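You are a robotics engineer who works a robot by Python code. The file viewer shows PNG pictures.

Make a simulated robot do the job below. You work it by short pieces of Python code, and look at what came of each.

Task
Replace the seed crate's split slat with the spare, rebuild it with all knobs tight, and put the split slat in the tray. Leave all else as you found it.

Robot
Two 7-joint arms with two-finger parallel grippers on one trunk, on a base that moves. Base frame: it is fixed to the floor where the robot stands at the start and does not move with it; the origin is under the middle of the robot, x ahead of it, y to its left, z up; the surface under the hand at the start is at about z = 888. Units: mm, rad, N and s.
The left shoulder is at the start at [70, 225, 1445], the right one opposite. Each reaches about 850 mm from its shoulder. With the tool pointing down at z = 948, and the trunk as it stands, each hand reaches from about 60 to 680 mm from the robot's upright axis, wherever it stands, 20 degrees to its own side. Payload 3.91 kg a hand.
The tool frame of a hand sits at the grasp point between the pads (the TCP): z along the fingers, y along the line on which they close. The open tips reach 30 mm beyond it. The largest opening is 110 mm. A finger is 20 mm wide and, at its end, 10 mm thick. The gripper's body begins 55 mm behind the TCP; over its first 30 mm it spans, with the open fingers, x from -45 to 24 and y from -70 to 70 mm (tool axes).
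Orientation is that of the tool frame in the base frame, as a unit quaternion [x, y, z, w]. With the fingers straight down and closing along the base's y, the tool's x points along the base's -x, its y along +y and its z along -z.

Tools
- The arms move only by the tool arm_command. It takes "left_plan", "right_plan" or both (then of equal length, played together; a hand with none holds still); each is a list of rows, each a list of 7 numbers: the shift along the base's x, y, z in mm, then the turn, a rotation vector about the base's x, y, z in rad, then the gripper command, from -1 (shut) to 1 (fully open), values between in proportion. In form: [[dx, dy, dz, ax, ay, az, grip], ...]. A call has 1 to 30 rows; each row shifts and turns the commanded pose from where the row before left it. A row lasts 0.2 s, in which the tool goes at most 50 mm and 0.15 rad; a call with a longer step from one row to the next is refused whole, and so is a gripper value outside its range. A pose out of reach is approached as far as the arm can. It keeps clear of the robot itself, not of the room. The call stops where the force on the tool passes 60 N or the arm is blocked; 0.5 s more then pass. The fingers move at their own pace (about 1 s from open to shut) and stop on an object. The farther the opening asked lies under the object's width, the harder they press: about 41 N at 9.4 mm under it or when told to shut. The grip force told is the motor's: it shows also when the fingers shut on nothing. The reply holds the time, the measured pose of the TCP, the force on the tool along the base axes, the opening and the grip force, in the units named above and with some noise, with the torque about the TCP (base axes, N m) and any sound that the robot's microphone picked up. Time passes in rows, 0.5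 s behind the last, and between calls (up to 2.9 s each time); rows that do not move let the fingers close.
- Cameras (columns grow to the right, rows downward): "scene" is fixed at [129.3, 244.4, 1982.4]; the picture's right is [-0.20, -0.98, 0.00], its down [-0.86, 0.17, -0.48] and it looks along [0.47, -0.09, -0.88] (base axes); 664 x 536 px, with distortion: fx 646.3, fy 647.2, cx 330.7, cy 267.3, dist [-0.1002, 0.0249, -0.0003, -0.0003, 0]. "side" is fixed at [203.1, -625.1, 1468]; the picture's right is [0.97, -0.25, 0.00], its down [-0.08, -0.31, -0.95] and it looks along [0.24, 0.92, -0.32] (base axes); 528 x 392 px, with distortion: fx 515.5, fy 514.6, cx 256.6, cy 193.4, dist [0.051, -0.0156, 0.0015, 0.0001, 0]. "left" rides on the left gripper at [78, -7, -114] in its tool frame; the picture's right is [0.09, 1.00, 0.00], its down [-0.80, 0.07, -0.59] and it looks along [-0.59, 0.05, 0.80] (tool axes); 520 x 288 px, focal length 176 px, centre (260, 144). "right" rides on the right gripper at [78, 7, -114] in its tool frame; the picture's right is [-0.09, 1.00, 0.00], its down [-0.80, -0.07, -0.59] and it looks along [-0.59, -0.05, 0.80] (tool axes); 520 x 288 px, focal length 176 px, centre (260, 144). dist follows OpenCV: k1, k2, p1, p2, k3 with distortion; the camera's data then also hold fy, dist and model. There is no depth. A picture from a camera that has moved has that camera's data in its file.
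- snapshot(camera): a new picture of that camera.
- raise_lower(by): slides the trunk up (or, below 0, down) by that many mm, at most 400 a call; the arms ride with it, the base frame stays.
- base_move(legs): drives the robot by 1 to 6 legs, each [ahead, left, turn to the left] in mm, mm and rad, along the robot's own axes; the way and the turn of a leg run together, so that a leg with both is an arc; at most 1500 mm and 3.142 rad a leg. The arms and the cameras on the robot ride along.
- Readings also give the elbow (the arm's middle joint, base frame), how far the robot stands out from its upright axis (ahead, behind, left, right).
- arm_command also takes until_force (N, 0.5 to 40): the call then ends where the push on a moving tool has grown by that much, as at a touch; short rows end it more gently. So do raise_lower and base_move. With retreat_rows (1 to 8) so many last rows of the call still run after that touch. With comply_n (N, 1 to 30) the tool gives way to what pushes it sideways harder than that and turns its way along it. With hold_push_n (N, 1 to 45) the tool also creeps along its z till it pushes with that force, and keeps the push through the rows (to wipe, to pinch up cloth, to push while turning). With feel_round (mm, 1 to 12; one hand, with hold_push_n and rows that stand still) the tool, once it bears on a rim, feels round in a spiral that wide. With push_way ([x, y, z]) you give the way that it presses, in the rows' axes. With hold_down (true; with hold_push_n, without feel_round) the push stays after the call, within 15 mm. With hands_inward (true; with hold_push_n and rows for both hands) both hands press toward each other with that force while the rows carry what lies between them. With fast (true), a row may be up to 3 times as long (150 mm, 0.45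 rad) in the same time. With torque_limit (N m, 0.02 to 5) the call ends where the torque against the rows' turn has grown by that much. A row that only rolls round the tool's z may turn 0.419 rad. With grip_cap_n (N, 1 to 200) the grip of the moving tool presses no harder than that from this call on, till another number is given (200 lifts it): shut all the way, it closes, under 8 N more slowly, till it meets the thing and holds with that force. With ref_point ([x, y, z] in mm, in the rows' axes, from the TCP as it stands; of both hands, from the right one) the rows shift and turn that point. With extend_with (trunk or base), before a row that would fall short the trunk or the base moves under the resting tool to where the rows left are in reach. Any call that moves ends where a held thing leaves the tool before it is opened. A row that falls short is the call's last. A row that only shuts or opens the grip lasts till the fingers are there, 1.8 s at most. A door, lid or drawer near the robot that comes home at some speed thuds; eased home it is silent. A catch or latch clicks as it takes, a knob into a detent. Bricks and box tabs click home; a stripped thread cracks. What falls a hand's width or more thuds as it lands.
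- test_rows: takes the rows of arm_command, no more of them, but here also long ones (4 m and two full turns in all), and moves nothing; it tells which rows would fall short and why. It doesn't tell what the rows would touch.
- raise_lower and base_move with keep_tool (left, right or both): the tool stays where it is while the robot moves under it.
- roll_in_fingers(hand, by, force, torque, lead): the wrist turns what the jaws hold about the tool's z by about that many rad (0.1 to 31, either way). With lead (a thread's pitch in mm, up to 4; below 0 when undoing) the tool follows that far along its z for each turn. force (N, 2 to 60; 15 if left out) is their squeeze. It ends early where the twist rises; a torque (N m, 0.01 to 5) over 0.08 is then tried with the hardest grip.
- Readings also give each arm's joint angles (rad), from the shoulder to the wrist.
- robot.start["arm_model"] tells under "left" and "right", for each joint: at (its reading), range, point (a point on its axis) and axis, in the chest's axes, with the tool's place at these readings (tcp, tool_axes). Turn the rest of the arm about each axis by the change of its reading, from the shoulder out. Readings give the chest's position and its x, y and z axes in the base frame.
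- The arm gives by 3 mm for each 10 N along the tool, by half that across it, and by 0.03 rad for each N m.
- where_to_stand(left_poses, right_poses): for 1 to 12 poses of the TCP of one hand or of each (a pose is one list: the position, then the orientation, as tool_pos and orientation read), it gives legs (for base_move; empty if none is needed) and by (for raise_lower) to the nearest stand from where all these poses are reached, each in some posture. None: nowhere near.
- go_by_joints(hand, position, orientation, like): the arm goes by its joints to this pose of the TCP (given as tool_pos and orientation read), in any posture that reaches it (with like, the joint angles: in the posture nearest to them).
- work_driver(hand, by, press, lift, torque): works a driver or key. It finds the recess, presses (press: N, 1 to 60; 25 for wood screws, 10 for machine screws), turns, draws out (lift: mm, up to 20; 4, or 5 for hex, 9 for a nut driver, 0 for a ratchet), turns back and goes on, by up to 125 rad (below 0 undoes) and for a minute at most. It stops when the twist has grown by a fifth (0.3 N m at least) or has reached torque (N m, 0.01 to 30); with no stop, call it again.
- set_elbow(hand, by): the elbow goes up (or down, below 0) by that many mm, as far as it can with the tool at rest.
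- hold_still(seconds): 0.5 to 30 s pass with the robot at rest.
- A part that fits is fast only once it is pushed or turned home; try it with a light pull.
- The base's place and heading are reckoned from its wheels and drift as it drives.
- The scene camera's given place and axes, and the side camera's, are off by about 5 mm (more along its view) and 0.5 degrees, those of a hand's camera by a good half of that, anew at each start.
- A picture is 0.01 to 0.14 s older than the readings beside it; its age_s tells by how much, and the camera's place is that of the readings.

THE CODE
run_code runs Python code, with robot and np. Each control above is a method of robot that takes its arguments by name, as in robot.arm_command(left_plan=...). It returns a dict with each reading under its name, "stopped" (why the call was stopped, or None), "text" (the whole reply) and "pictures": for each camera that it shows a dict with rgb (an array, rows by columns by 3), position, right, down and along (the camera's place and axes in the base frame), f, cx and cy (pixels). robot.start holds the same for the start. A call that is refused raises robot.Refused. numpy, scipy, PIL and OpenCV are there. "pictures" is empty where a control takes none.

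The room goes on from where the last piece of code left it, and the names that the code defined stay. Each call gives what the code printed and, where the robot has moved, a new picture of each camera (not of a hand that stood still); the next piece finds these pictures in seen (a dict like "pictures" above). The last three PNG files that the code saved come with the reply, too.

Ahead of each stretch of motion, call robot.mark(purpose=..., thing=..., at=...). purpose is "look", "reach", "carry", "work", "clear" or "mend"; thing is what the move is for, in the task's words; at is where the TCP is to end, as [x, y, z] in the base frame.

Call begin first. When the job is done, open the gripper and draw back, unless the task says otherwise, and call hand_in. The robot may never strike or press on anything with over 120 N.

Request:
begin()

```text
The code runs in /workdir/runs/start0.
clock: 0.0
left_tool_pos: [457.2, 389.4, 1080.7]
left_orientation: [0.0, 1.0, 0.0, -0.001]
left_contact_force: [0.4, -0.2, 0.4]
left_ft_torque: [0.03, 0.0, -0.01]
left_grip_width: 109.9
left_gripper_force: 0.1
left_joint angles: [1.405, 1.187, -1.677, 1.625, -1.312, -0.079, 2.004]
left_elbow: [199.2, 493.1, 1420.6]
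right_tool_pos: [435.1, -79.8, 1060.0]
right_orientation: [0.0, 1.0, 0.0, 0.0]
right_contact_force: [-0.4, 0.4, -0.3]
right_ft_torque: [0.02, -0.01, 0.01]
right_grip_width: 110.2
right_gripper_force: 0.0
right_joint angles: [0.051, -0.136, -0.243, 1.826, -0.351, -1.925, 0.581]
right_elbow: [104.0, -178.6, 1150.1]
trunk travel left (down, up): [-940.0, 0.0]
robot x, y, heading: [2.1, 0.7, -0.003]
stands out: [510.0, 265.0, 564.0, 284.0]
chest position: [5.4, 2.0, 1444.5]
chest axes: [[1.0, 0.0, -0.0034], [0.0, 1.0, -0.0018], [0.0034, 0.0018, 1.0]]
at 0 s; pictures: scene, right, left, side
```

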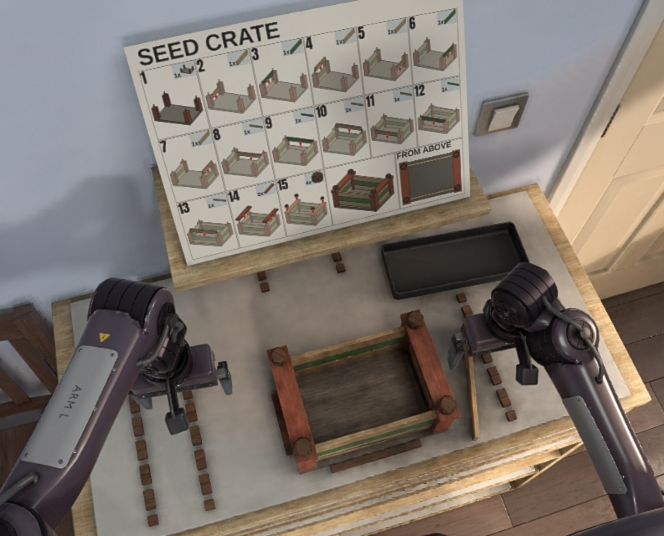

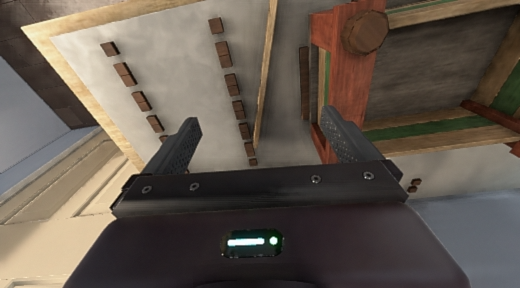

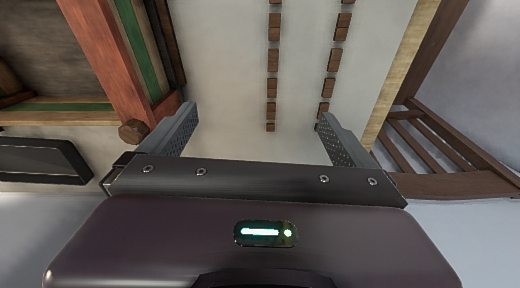

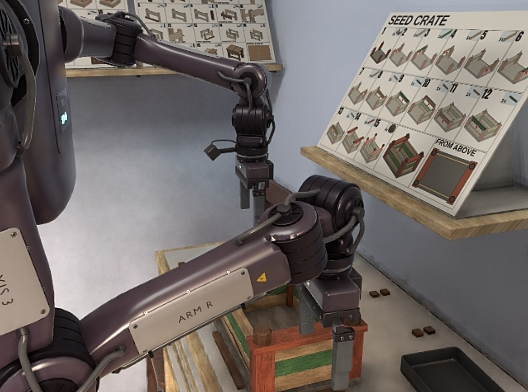

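```python
import numpy as np, cv2
from PIL import Image
P=robot.start["pictures"]
for k,v in P.items():
    print(k,{a:(b if a!='rgb' else b.shape) for a,b in v.items()})
def crop(img,box,s,name):
    x0,y0,x1,y1=box
    im=Image.fromarray(img[y0:y1,x0:x1]).resize((int((x1-x0)*s),int((y1-y0)*s)),Image.LANCZOS)
    im.save(name)
crop(P['scene']['rgb'],(120,0,480,270),4,'a.png')
crop(P['scene']['rgb'],(240,270,540,490),5,'b.png')
crop(P['side']['rgb'],(300,0,528,230),5,'c.png')
print([k for k in robot.start.keys()])
```

```text
scene {'position': array([ 129.3,  244.4, 1982.4]), 'right': array([-0.1973, -0.9803,  0.    ]), 'down': array([-0.8594,  0.173 , -0.4811]), 'along': array([ 0.4716, -0.0949, -0.8767]), 'f': 646.3, 'cx': 330.7, 'cy': 267.3, 'fy': 647.2, 'dist': array([-0.1002,  0.0249, -0.0003, -0.0003,  0.    ]), 'model': 'radial', 'age_s': 0.05, 'rgb': (536, 664, 3)}
right {'position': array([ 358.9,  -71.8, 1172.6]), 'right': array([ 0.0867,  0.9962, -0.0027]), 'down': array([ 0.8018, -0.0683,  0.5937]), 'along': array([ 0.5912, -0.0536, -0.8047]), 'f': 176.1, 'cx': 260.0, 'cy': 144.0, 'age_s': 0.024, 'rgb': (288, 520, 3)}
left {'position': array([ 379.5,  383.6, 1194.5]), 'right': array([-8.97e-02,  9.96e-01, -6.00e-04]), 'down': array([0.8016, 0.0725, 0.5934]), 'along': array([ 0.5911,  0.0527, -0.8049]), 'f': 176.1, 'cx': 260.0, 'cy': 144.0, 'age_s': 0.025, 'rgb': (288, 520, 3)}
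side {'position': array([ 203.1, -625.1, 1468. ]), 'right': array([ 0.9674, -0.2533,  0.    ]), 'down': array([-0.0814, -0.3108, -0.947 ]), 'along': array([ 0.2399,  0.9161, -0.3213]), 'f': 515.5, 'cx': 256.6, 'cy': 193.4, 'fy': 514.6, 'dist': array([ 0.051 , -0.0156,  0.0015,  0.0001,  0.    ]), 'model': 'radial', 'age_s': 0.031, 'rgb': (392, 528, 3)}
['stopped', 'text', 'clock', 'left_tool_pos', 'left_orientation', 'left_contact_force', 'left_ft_torque', 'left_grip_width', 'left_gripper_force', 'left_joint angles', 'left_elbow', 'right_tool_pos', 'right_orientation', 'right_contact_force', 'right_ft_torque', 'right_grip_width', 'right_gripper_force', 'right_joint angles', 'right_elbow', 'trunk travel left (down, up)', 'robot x, y, heading', 'stands out', 'chest position', 'chest axes', 'pictures', 'arm_model']
at 0 s; pictures: a.png, b.png, c.png
```

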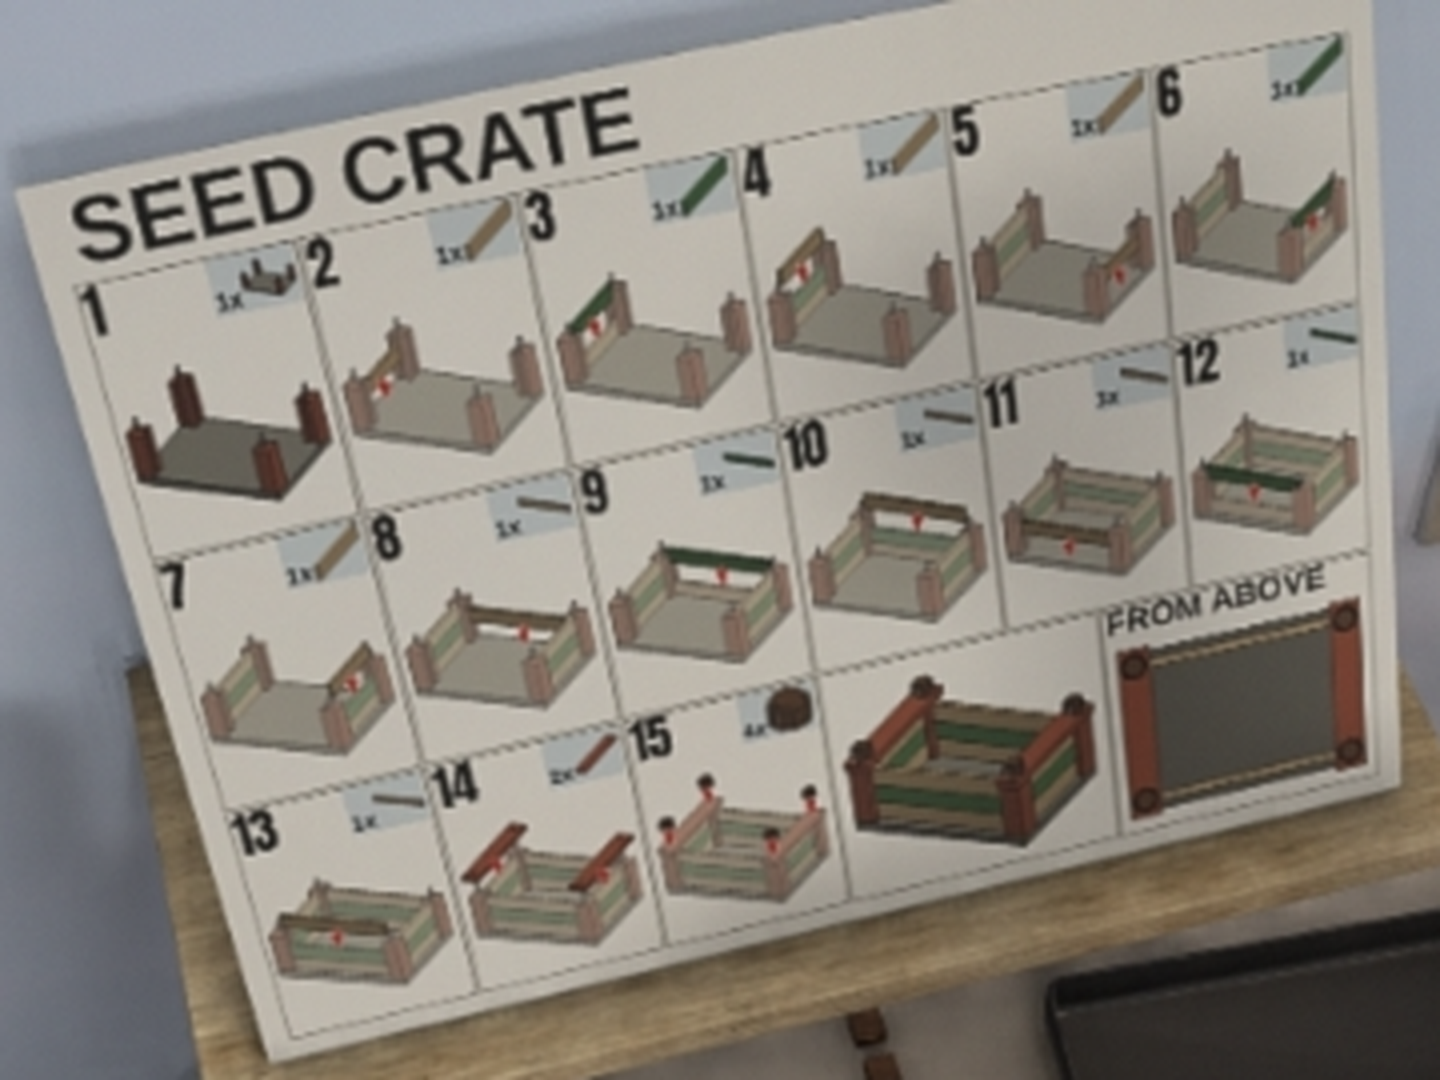

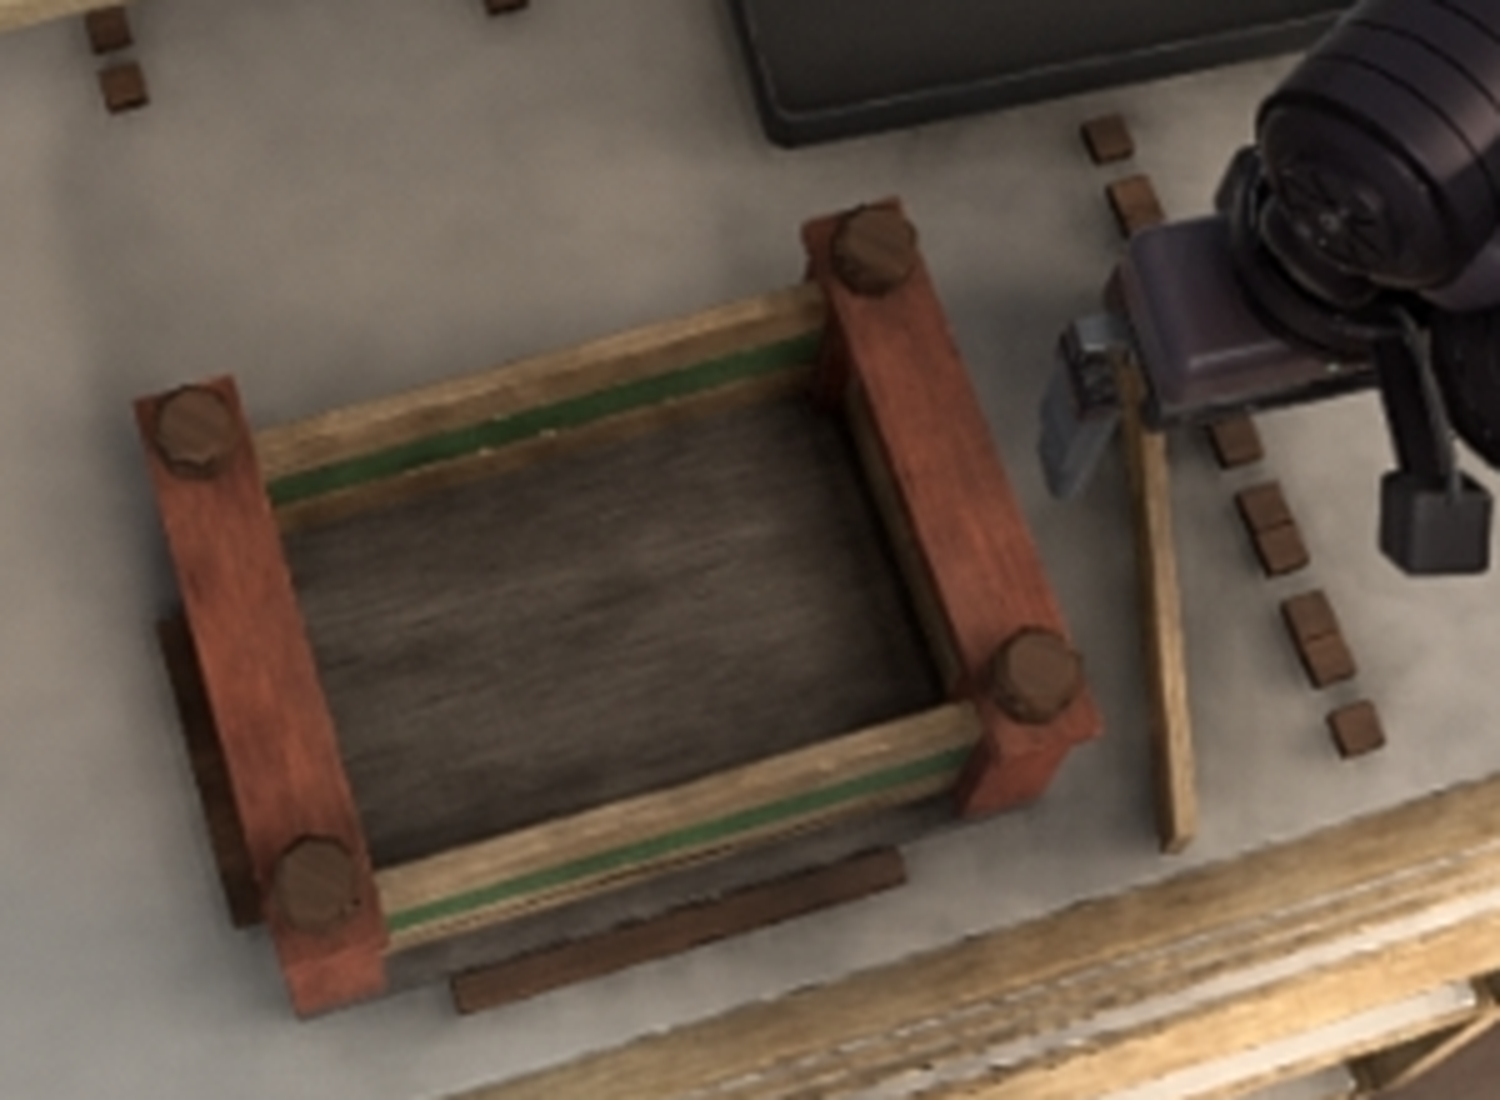

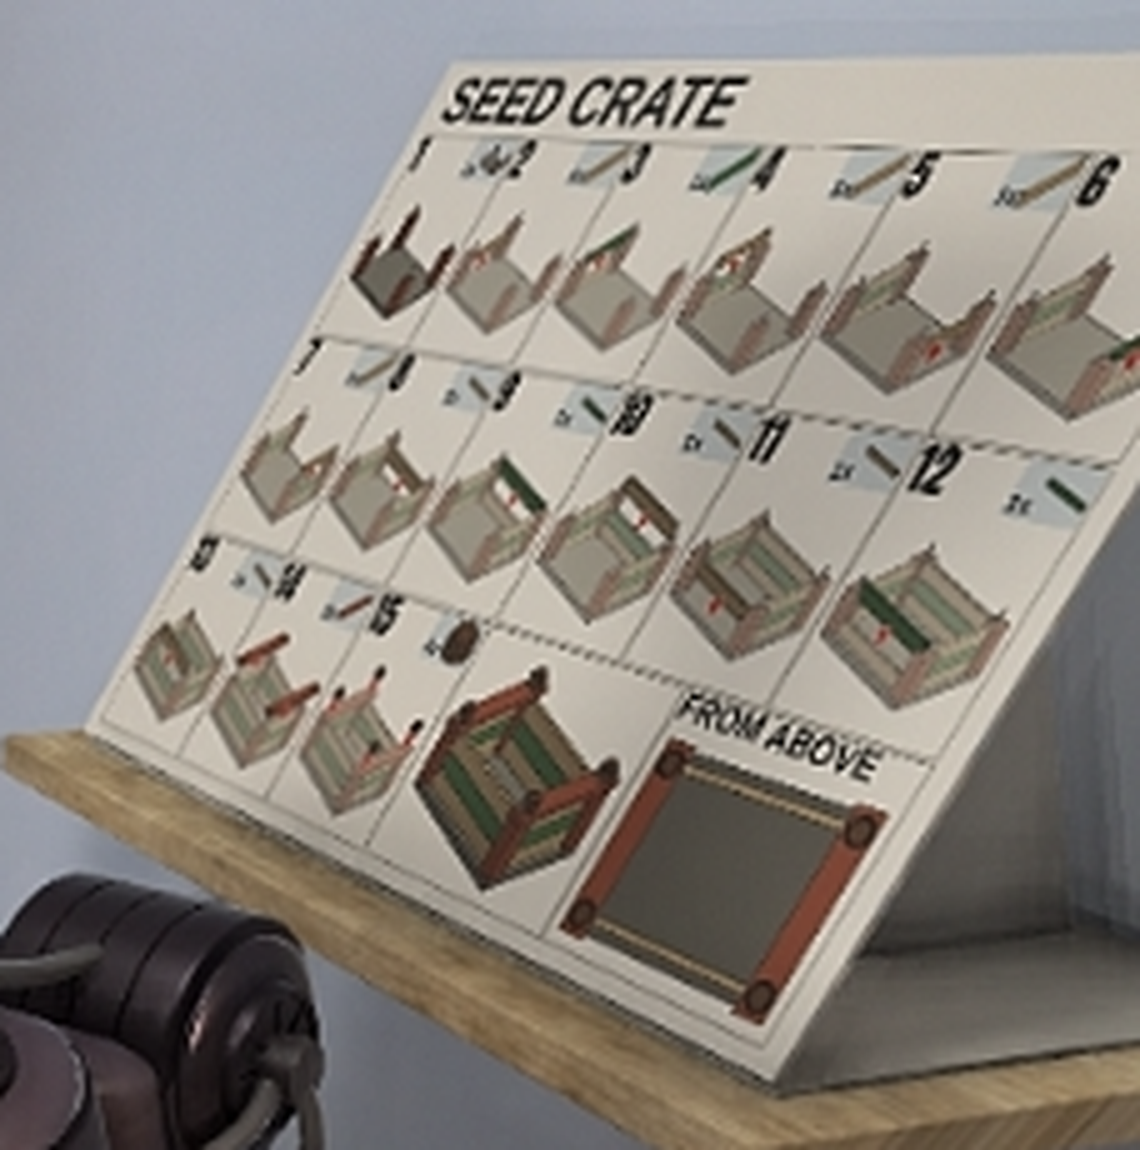

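```python
def snap(cam,n=1):
    ims=[]
    for i in range(n):
        r=robot.snapshot(camera=cam)
        p=r['pictures'][cam]
        ims.append(p['rgb'].astype(float))
    p=dict(p); p['rgb']=np.clip(np.mean(ims,0),0,255).astype(np.uint8)
    return p
S0=snap('scene',6); D0=snap('side',6); L0=snap('left',4); R0=snap('right',4)
crop(S0['rgb'],(280,390,470,490),8,'a.png')
crop(D0['rgb'],(140,230,528,392),4,'b.png')
crop(R0['rgb'],(0,0,520,200),3,'c.png')
print(robot.snapshot(camera='left')['text'])
```

```text
taken
at 0 s; pictures: a.png, b.png, c.png
```

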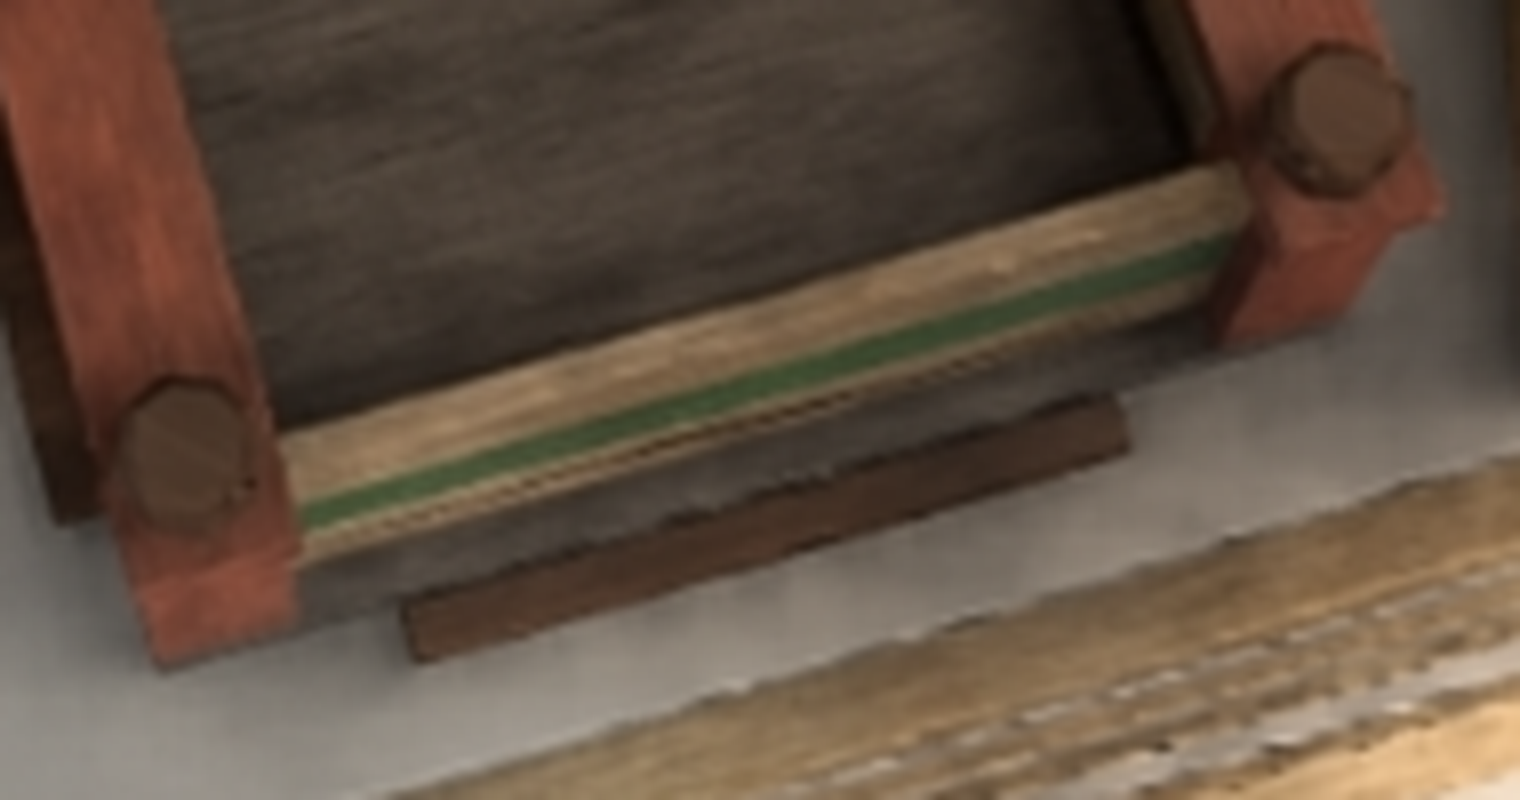

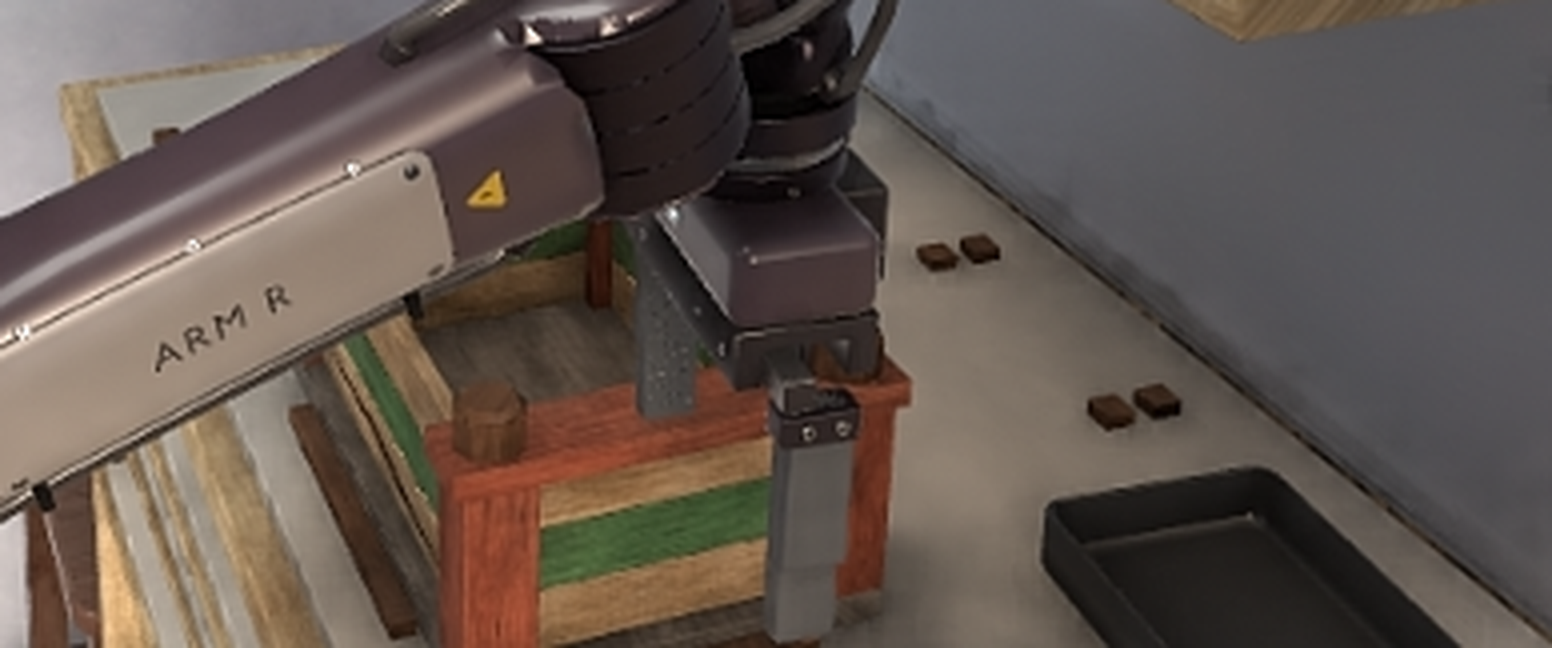

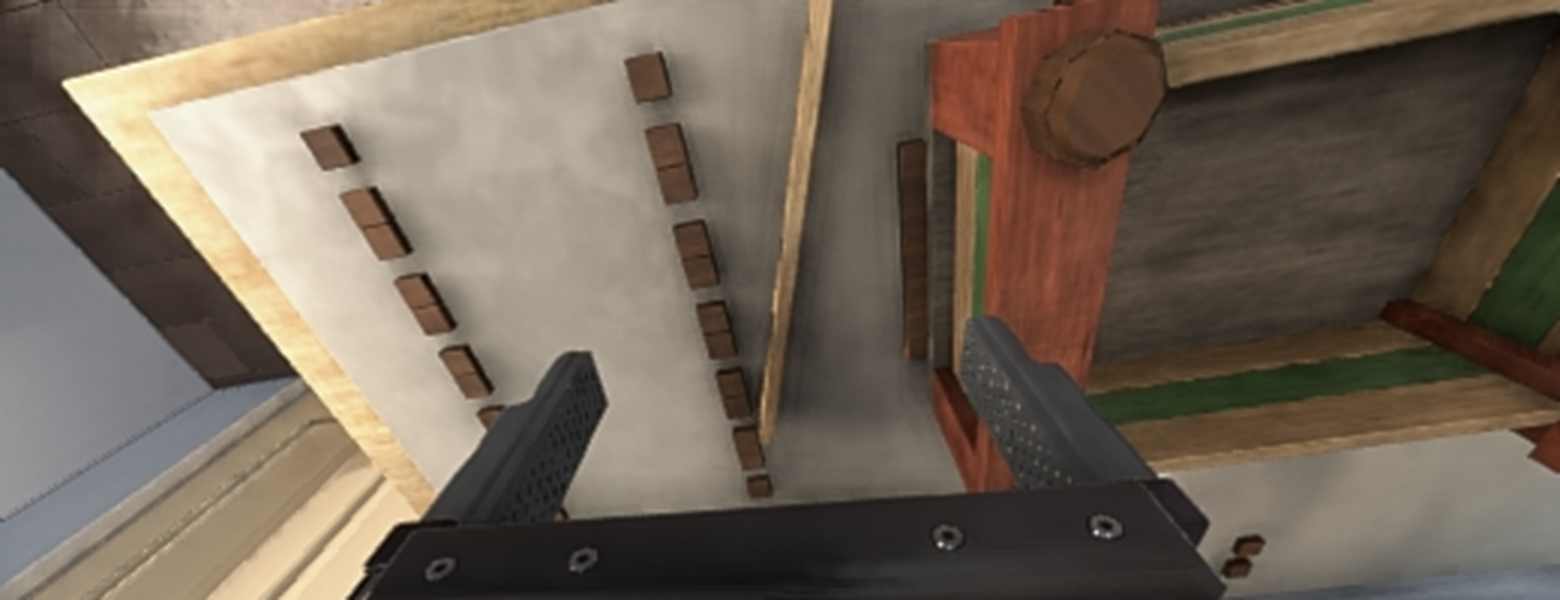

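```python
def ray(p,u,v):
    fx=p['f']; fy=p.get('fy',fx)
    if 'dist' in p:
        K=np.array([[fx,0,p['cx']],[0,fy,p['cy']],[0,0,1]])
        xy=cv2.undistortPointsIter(np.array([[[u,v]]],float),K,np.array(p['dist']),None,None,(3,50,1e-9))[0,0] if hasattr(cv2,'undistortPointsIter') else cv2.undistortPoints(np.array([[[u,v]]],float),K,np.array(p['dist']))[0,0]
    else: xy=[(u-p['cx'])/fx,(v-p['cy'])/fy]
    d=np.array(p['right'])*xy[0]+np.array(p['down'])*xy[1]+np.array(p['along'])
    return np.array(p['position'],float),d/np.linalg.norm(d)
def onz(p,u,v,z):
    o,d=ray(p,u,v); return o+d*(z-o[2])/d[2]
def proj(p,X):
    X=np.atleast_2d(np.array(X,float))-np.array(p['position'])
    z=X@np.array(p['along']); x=X@np.array(p['right'])/z; y=X@np.array(p['down'])/z
    if 'dist' in p:
        k1,k2,p1,p2,k3=p['dist']; r2=x*x+y*y; s=1+k1*r2+k2*r2*r2+k3*r2**3
        x,y=x*s+2*p1*x*y+p2*(r2+2*x*x), y*s+p1*(r2+2*y*y)+2*p2*x*y
    return np.stack([p['cx']+p['f']*x,p['cy']+p.get('fy',p['f'])*y],1)
def tri(obs):
    A=np.zeros((3,3));b=np.zeros(3);R=[]
    for p,u,v in obs:
        o,d=ray(p,u,v);M=np.eye(3)-np.outer(d,d);A+=M;b+=M@o;R.append((o,M))
    X=np.linalg.solve(A,b)
    return X.round(1),[round(float(np.linalg.norm(M@(X-o))),1) for o,M in R]
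from PIL import ImageDraw
def gcrop(img,box,s,name,step=10,pts=None,lines=None,gain=1.0):
    x0,y0,x1,y1=box
    a=np.clip(255*(img[y0:y1,x0:x1]/255.)**(1/gain),0,255).astype(np.uint8)
    im=Image.fromarray(a).resize((int((x1-x0)*s),int((y1-y0)*s)),Image.BICUBIC)
    d=ImageDraw.Draw(im)
    f=lambda u,v:((u-x0+.5)*s,(v-y0+.5)*s)
    if step:
        for u in range((x0//step+1)*step,x1,step):
            X=f(u,0)[0]; d.line([(X,0),(X,8)],fill=(255,255,0)); d.text((X+2,8),str(u),fill=(255,255,0))
            for v in range((y0//step+1)*step,y1,step):
                Y=f(0,v)[1]; d.line([(X-2,Y),(X+2,Y)],fill=(0,255,255)); d.line([(X,Y-2),(X,Y+2)],fill=(0,255,255))
        for v in range((y0//step+1)*step,y1,step):
            Y=f(0,v)[1]; d.text((2,Y-5),str(v),fill=(255,255,0))
    if pts is not None:
        for u,v in pts:
            X,Y=f(u,v); d.ellipse([X-3,Y-3,X+3,Y+3],outline=(255,0,255))
    if lines is not None:
        for ln in lines:
            d.line([f(*q) for q in ln],fill=(0,255,255),width=1)
    im.save(name)
gcrop(S0['rgb'],(255,295,495,485),6,'a.png',gain=1.2)
gcrop(D0['rgb'],(190,280,400,392),7,'b.png',gain=1.2)
gcrop(L0['rgb'],(0,0,400,200),4,'c.png',step=20,gain=1.2)
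```

```text
at 0 s; pictures: a.png, b.png, c.png
```

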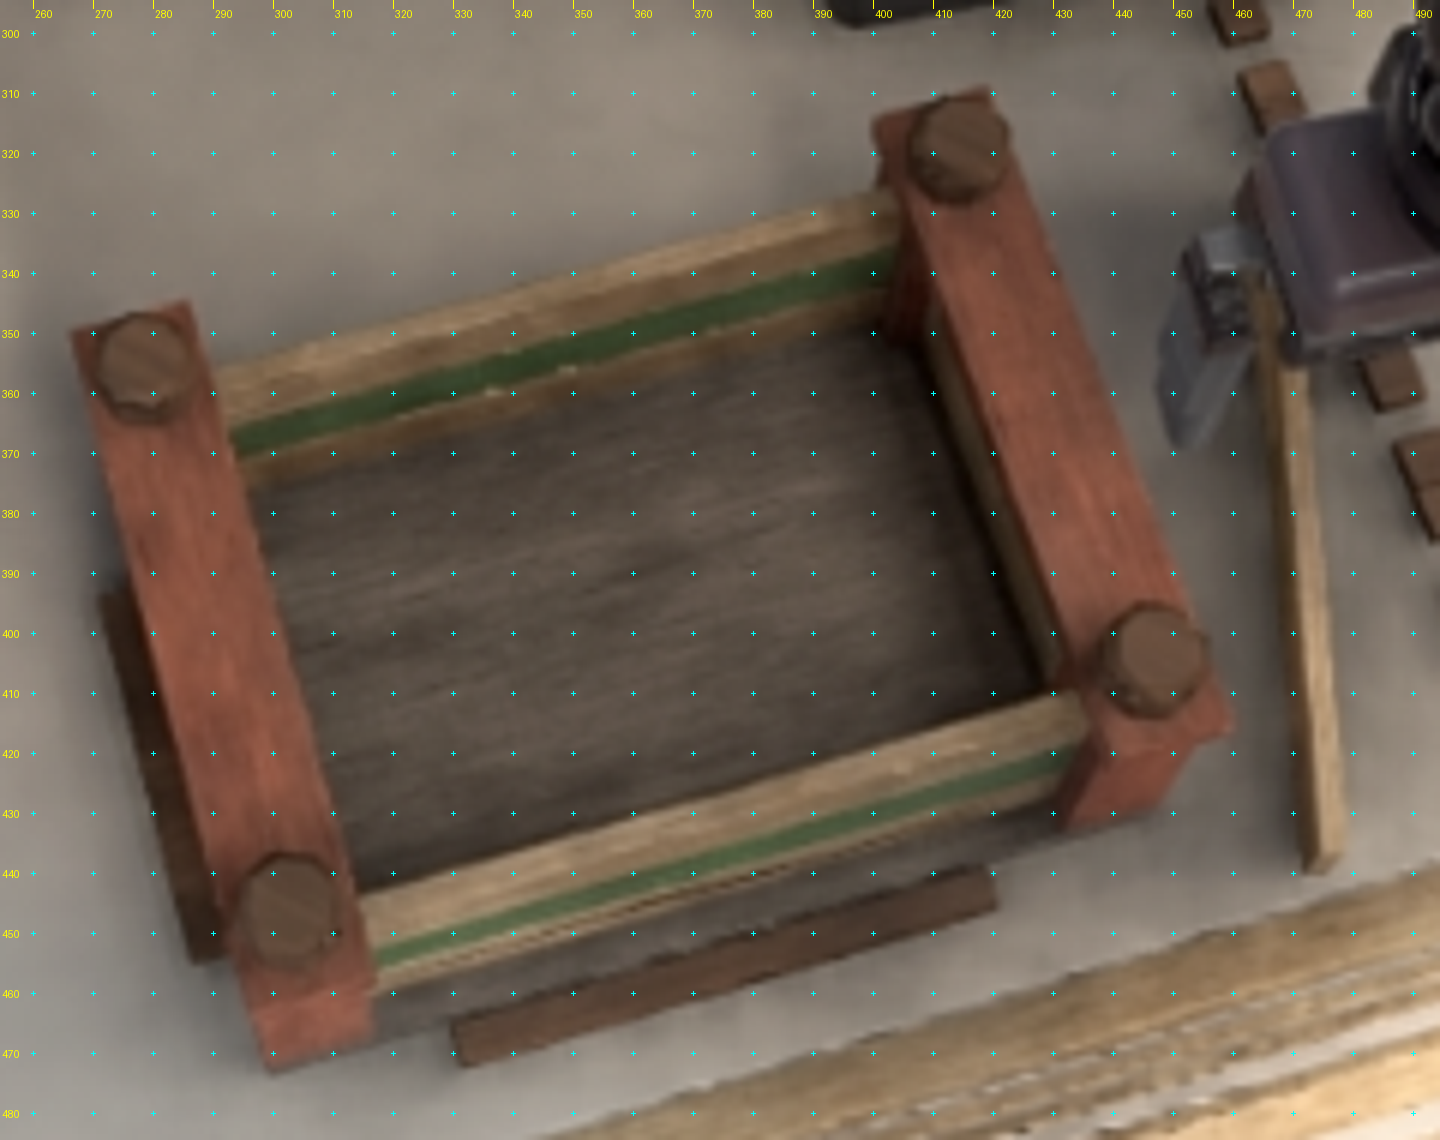

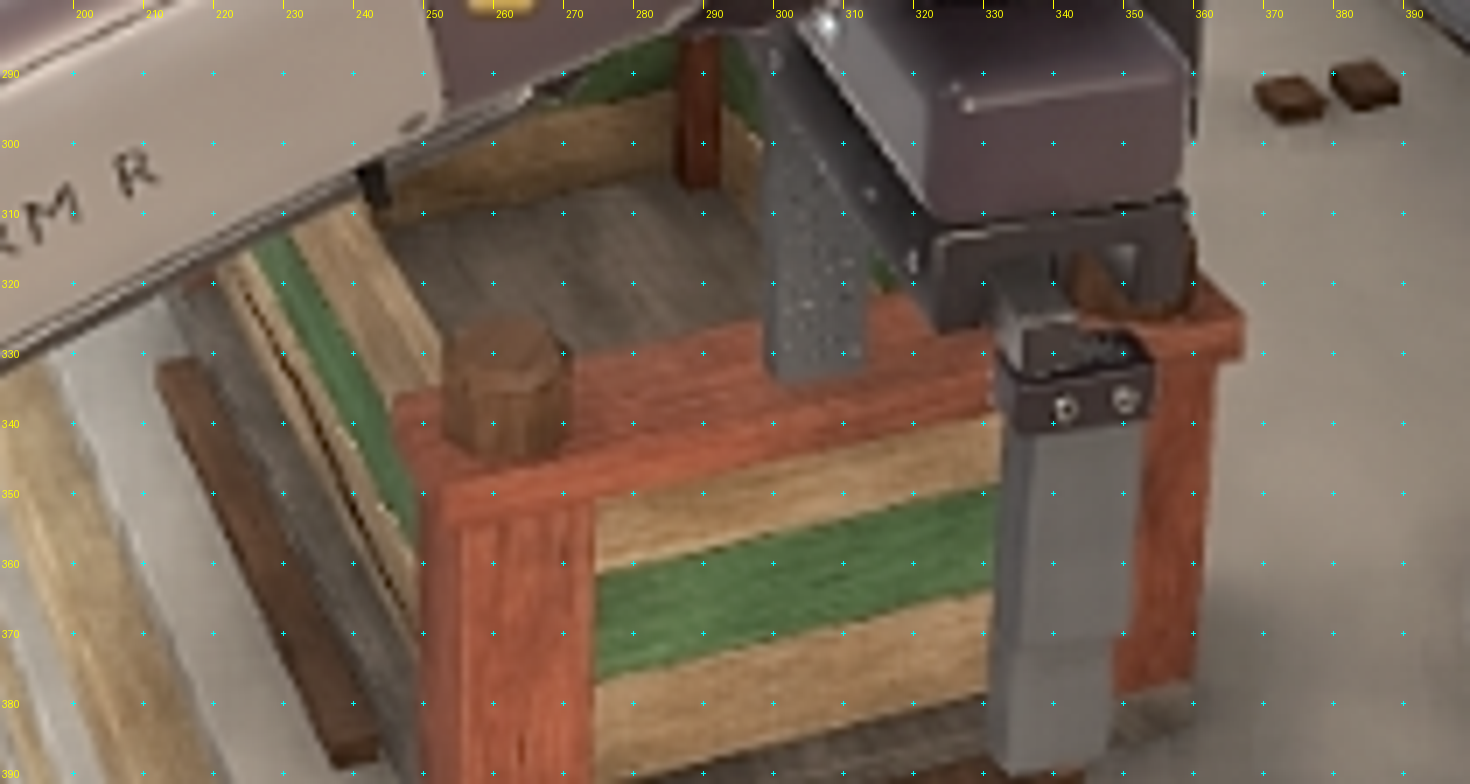

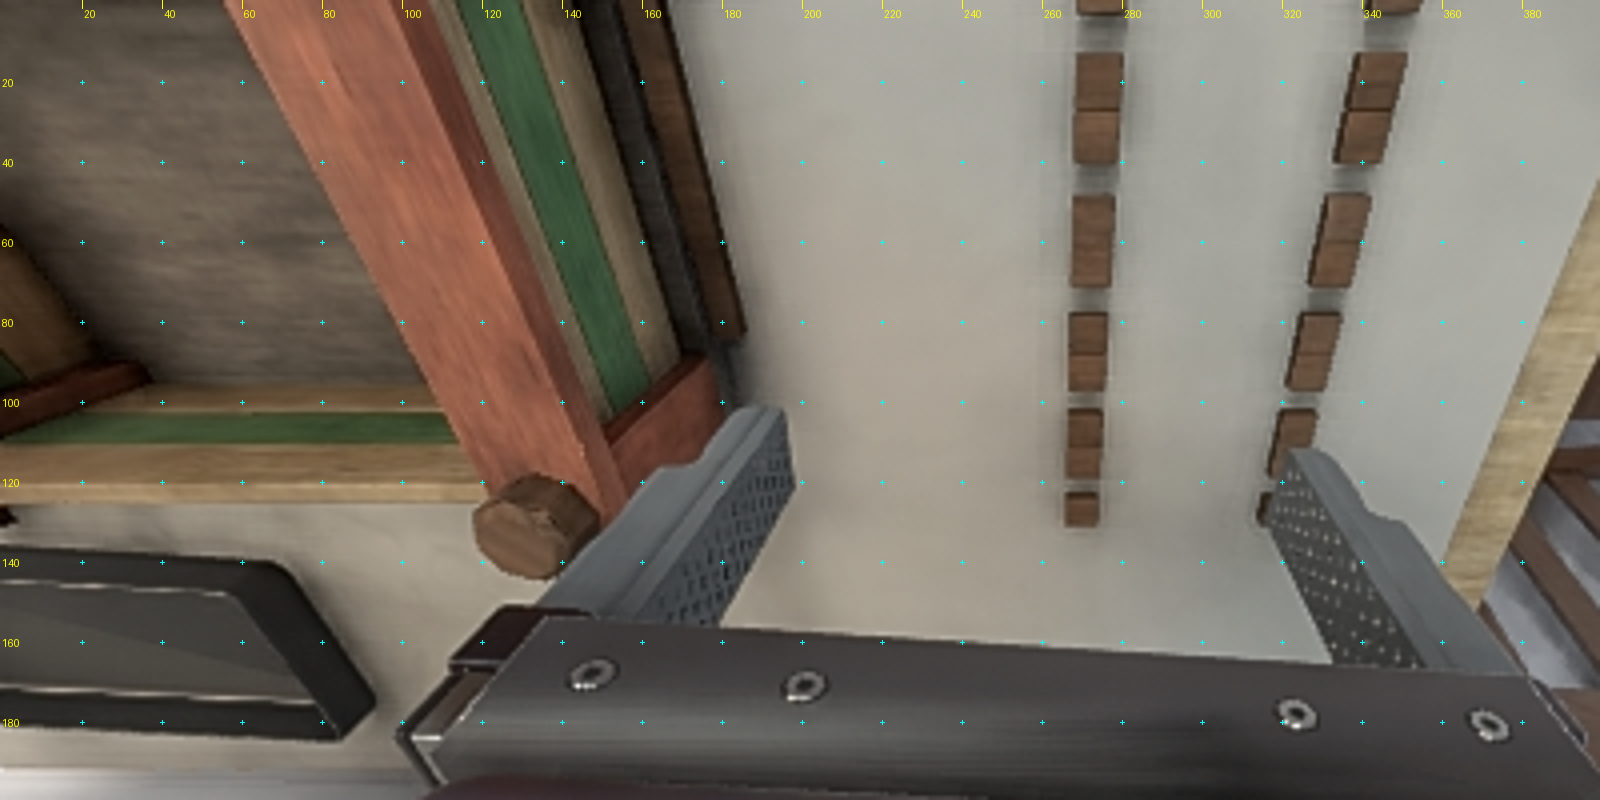

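```python
gcrop(R0['rgb'],(200,0,520,200),5,'a.png',step=20,gain=1.2)
gcrop(S0['rgb'],(110,340,260,536),6,'b.png',gain=1.2)
gcrop(S0['rgb'],(240,210,640,450),4,'c.png',step=20,gain=1.3)
print('NR knob',tri([(S0,447.5,403),(D0,262,329.5),(R0,369.5,31)]))
print('FL knob',tri([(S0,278.3,354),(L0,130,134)]))
```

```text
NR knob (array([ 376.9,    9.7, 1027.3]), [3.4, 4.4, 6.4])
FL knob (array([ 501.4,  251.3, 1032.7]), [3.4, 3.4])
at 0 s; pictures: a.png, b.png, c.png
```

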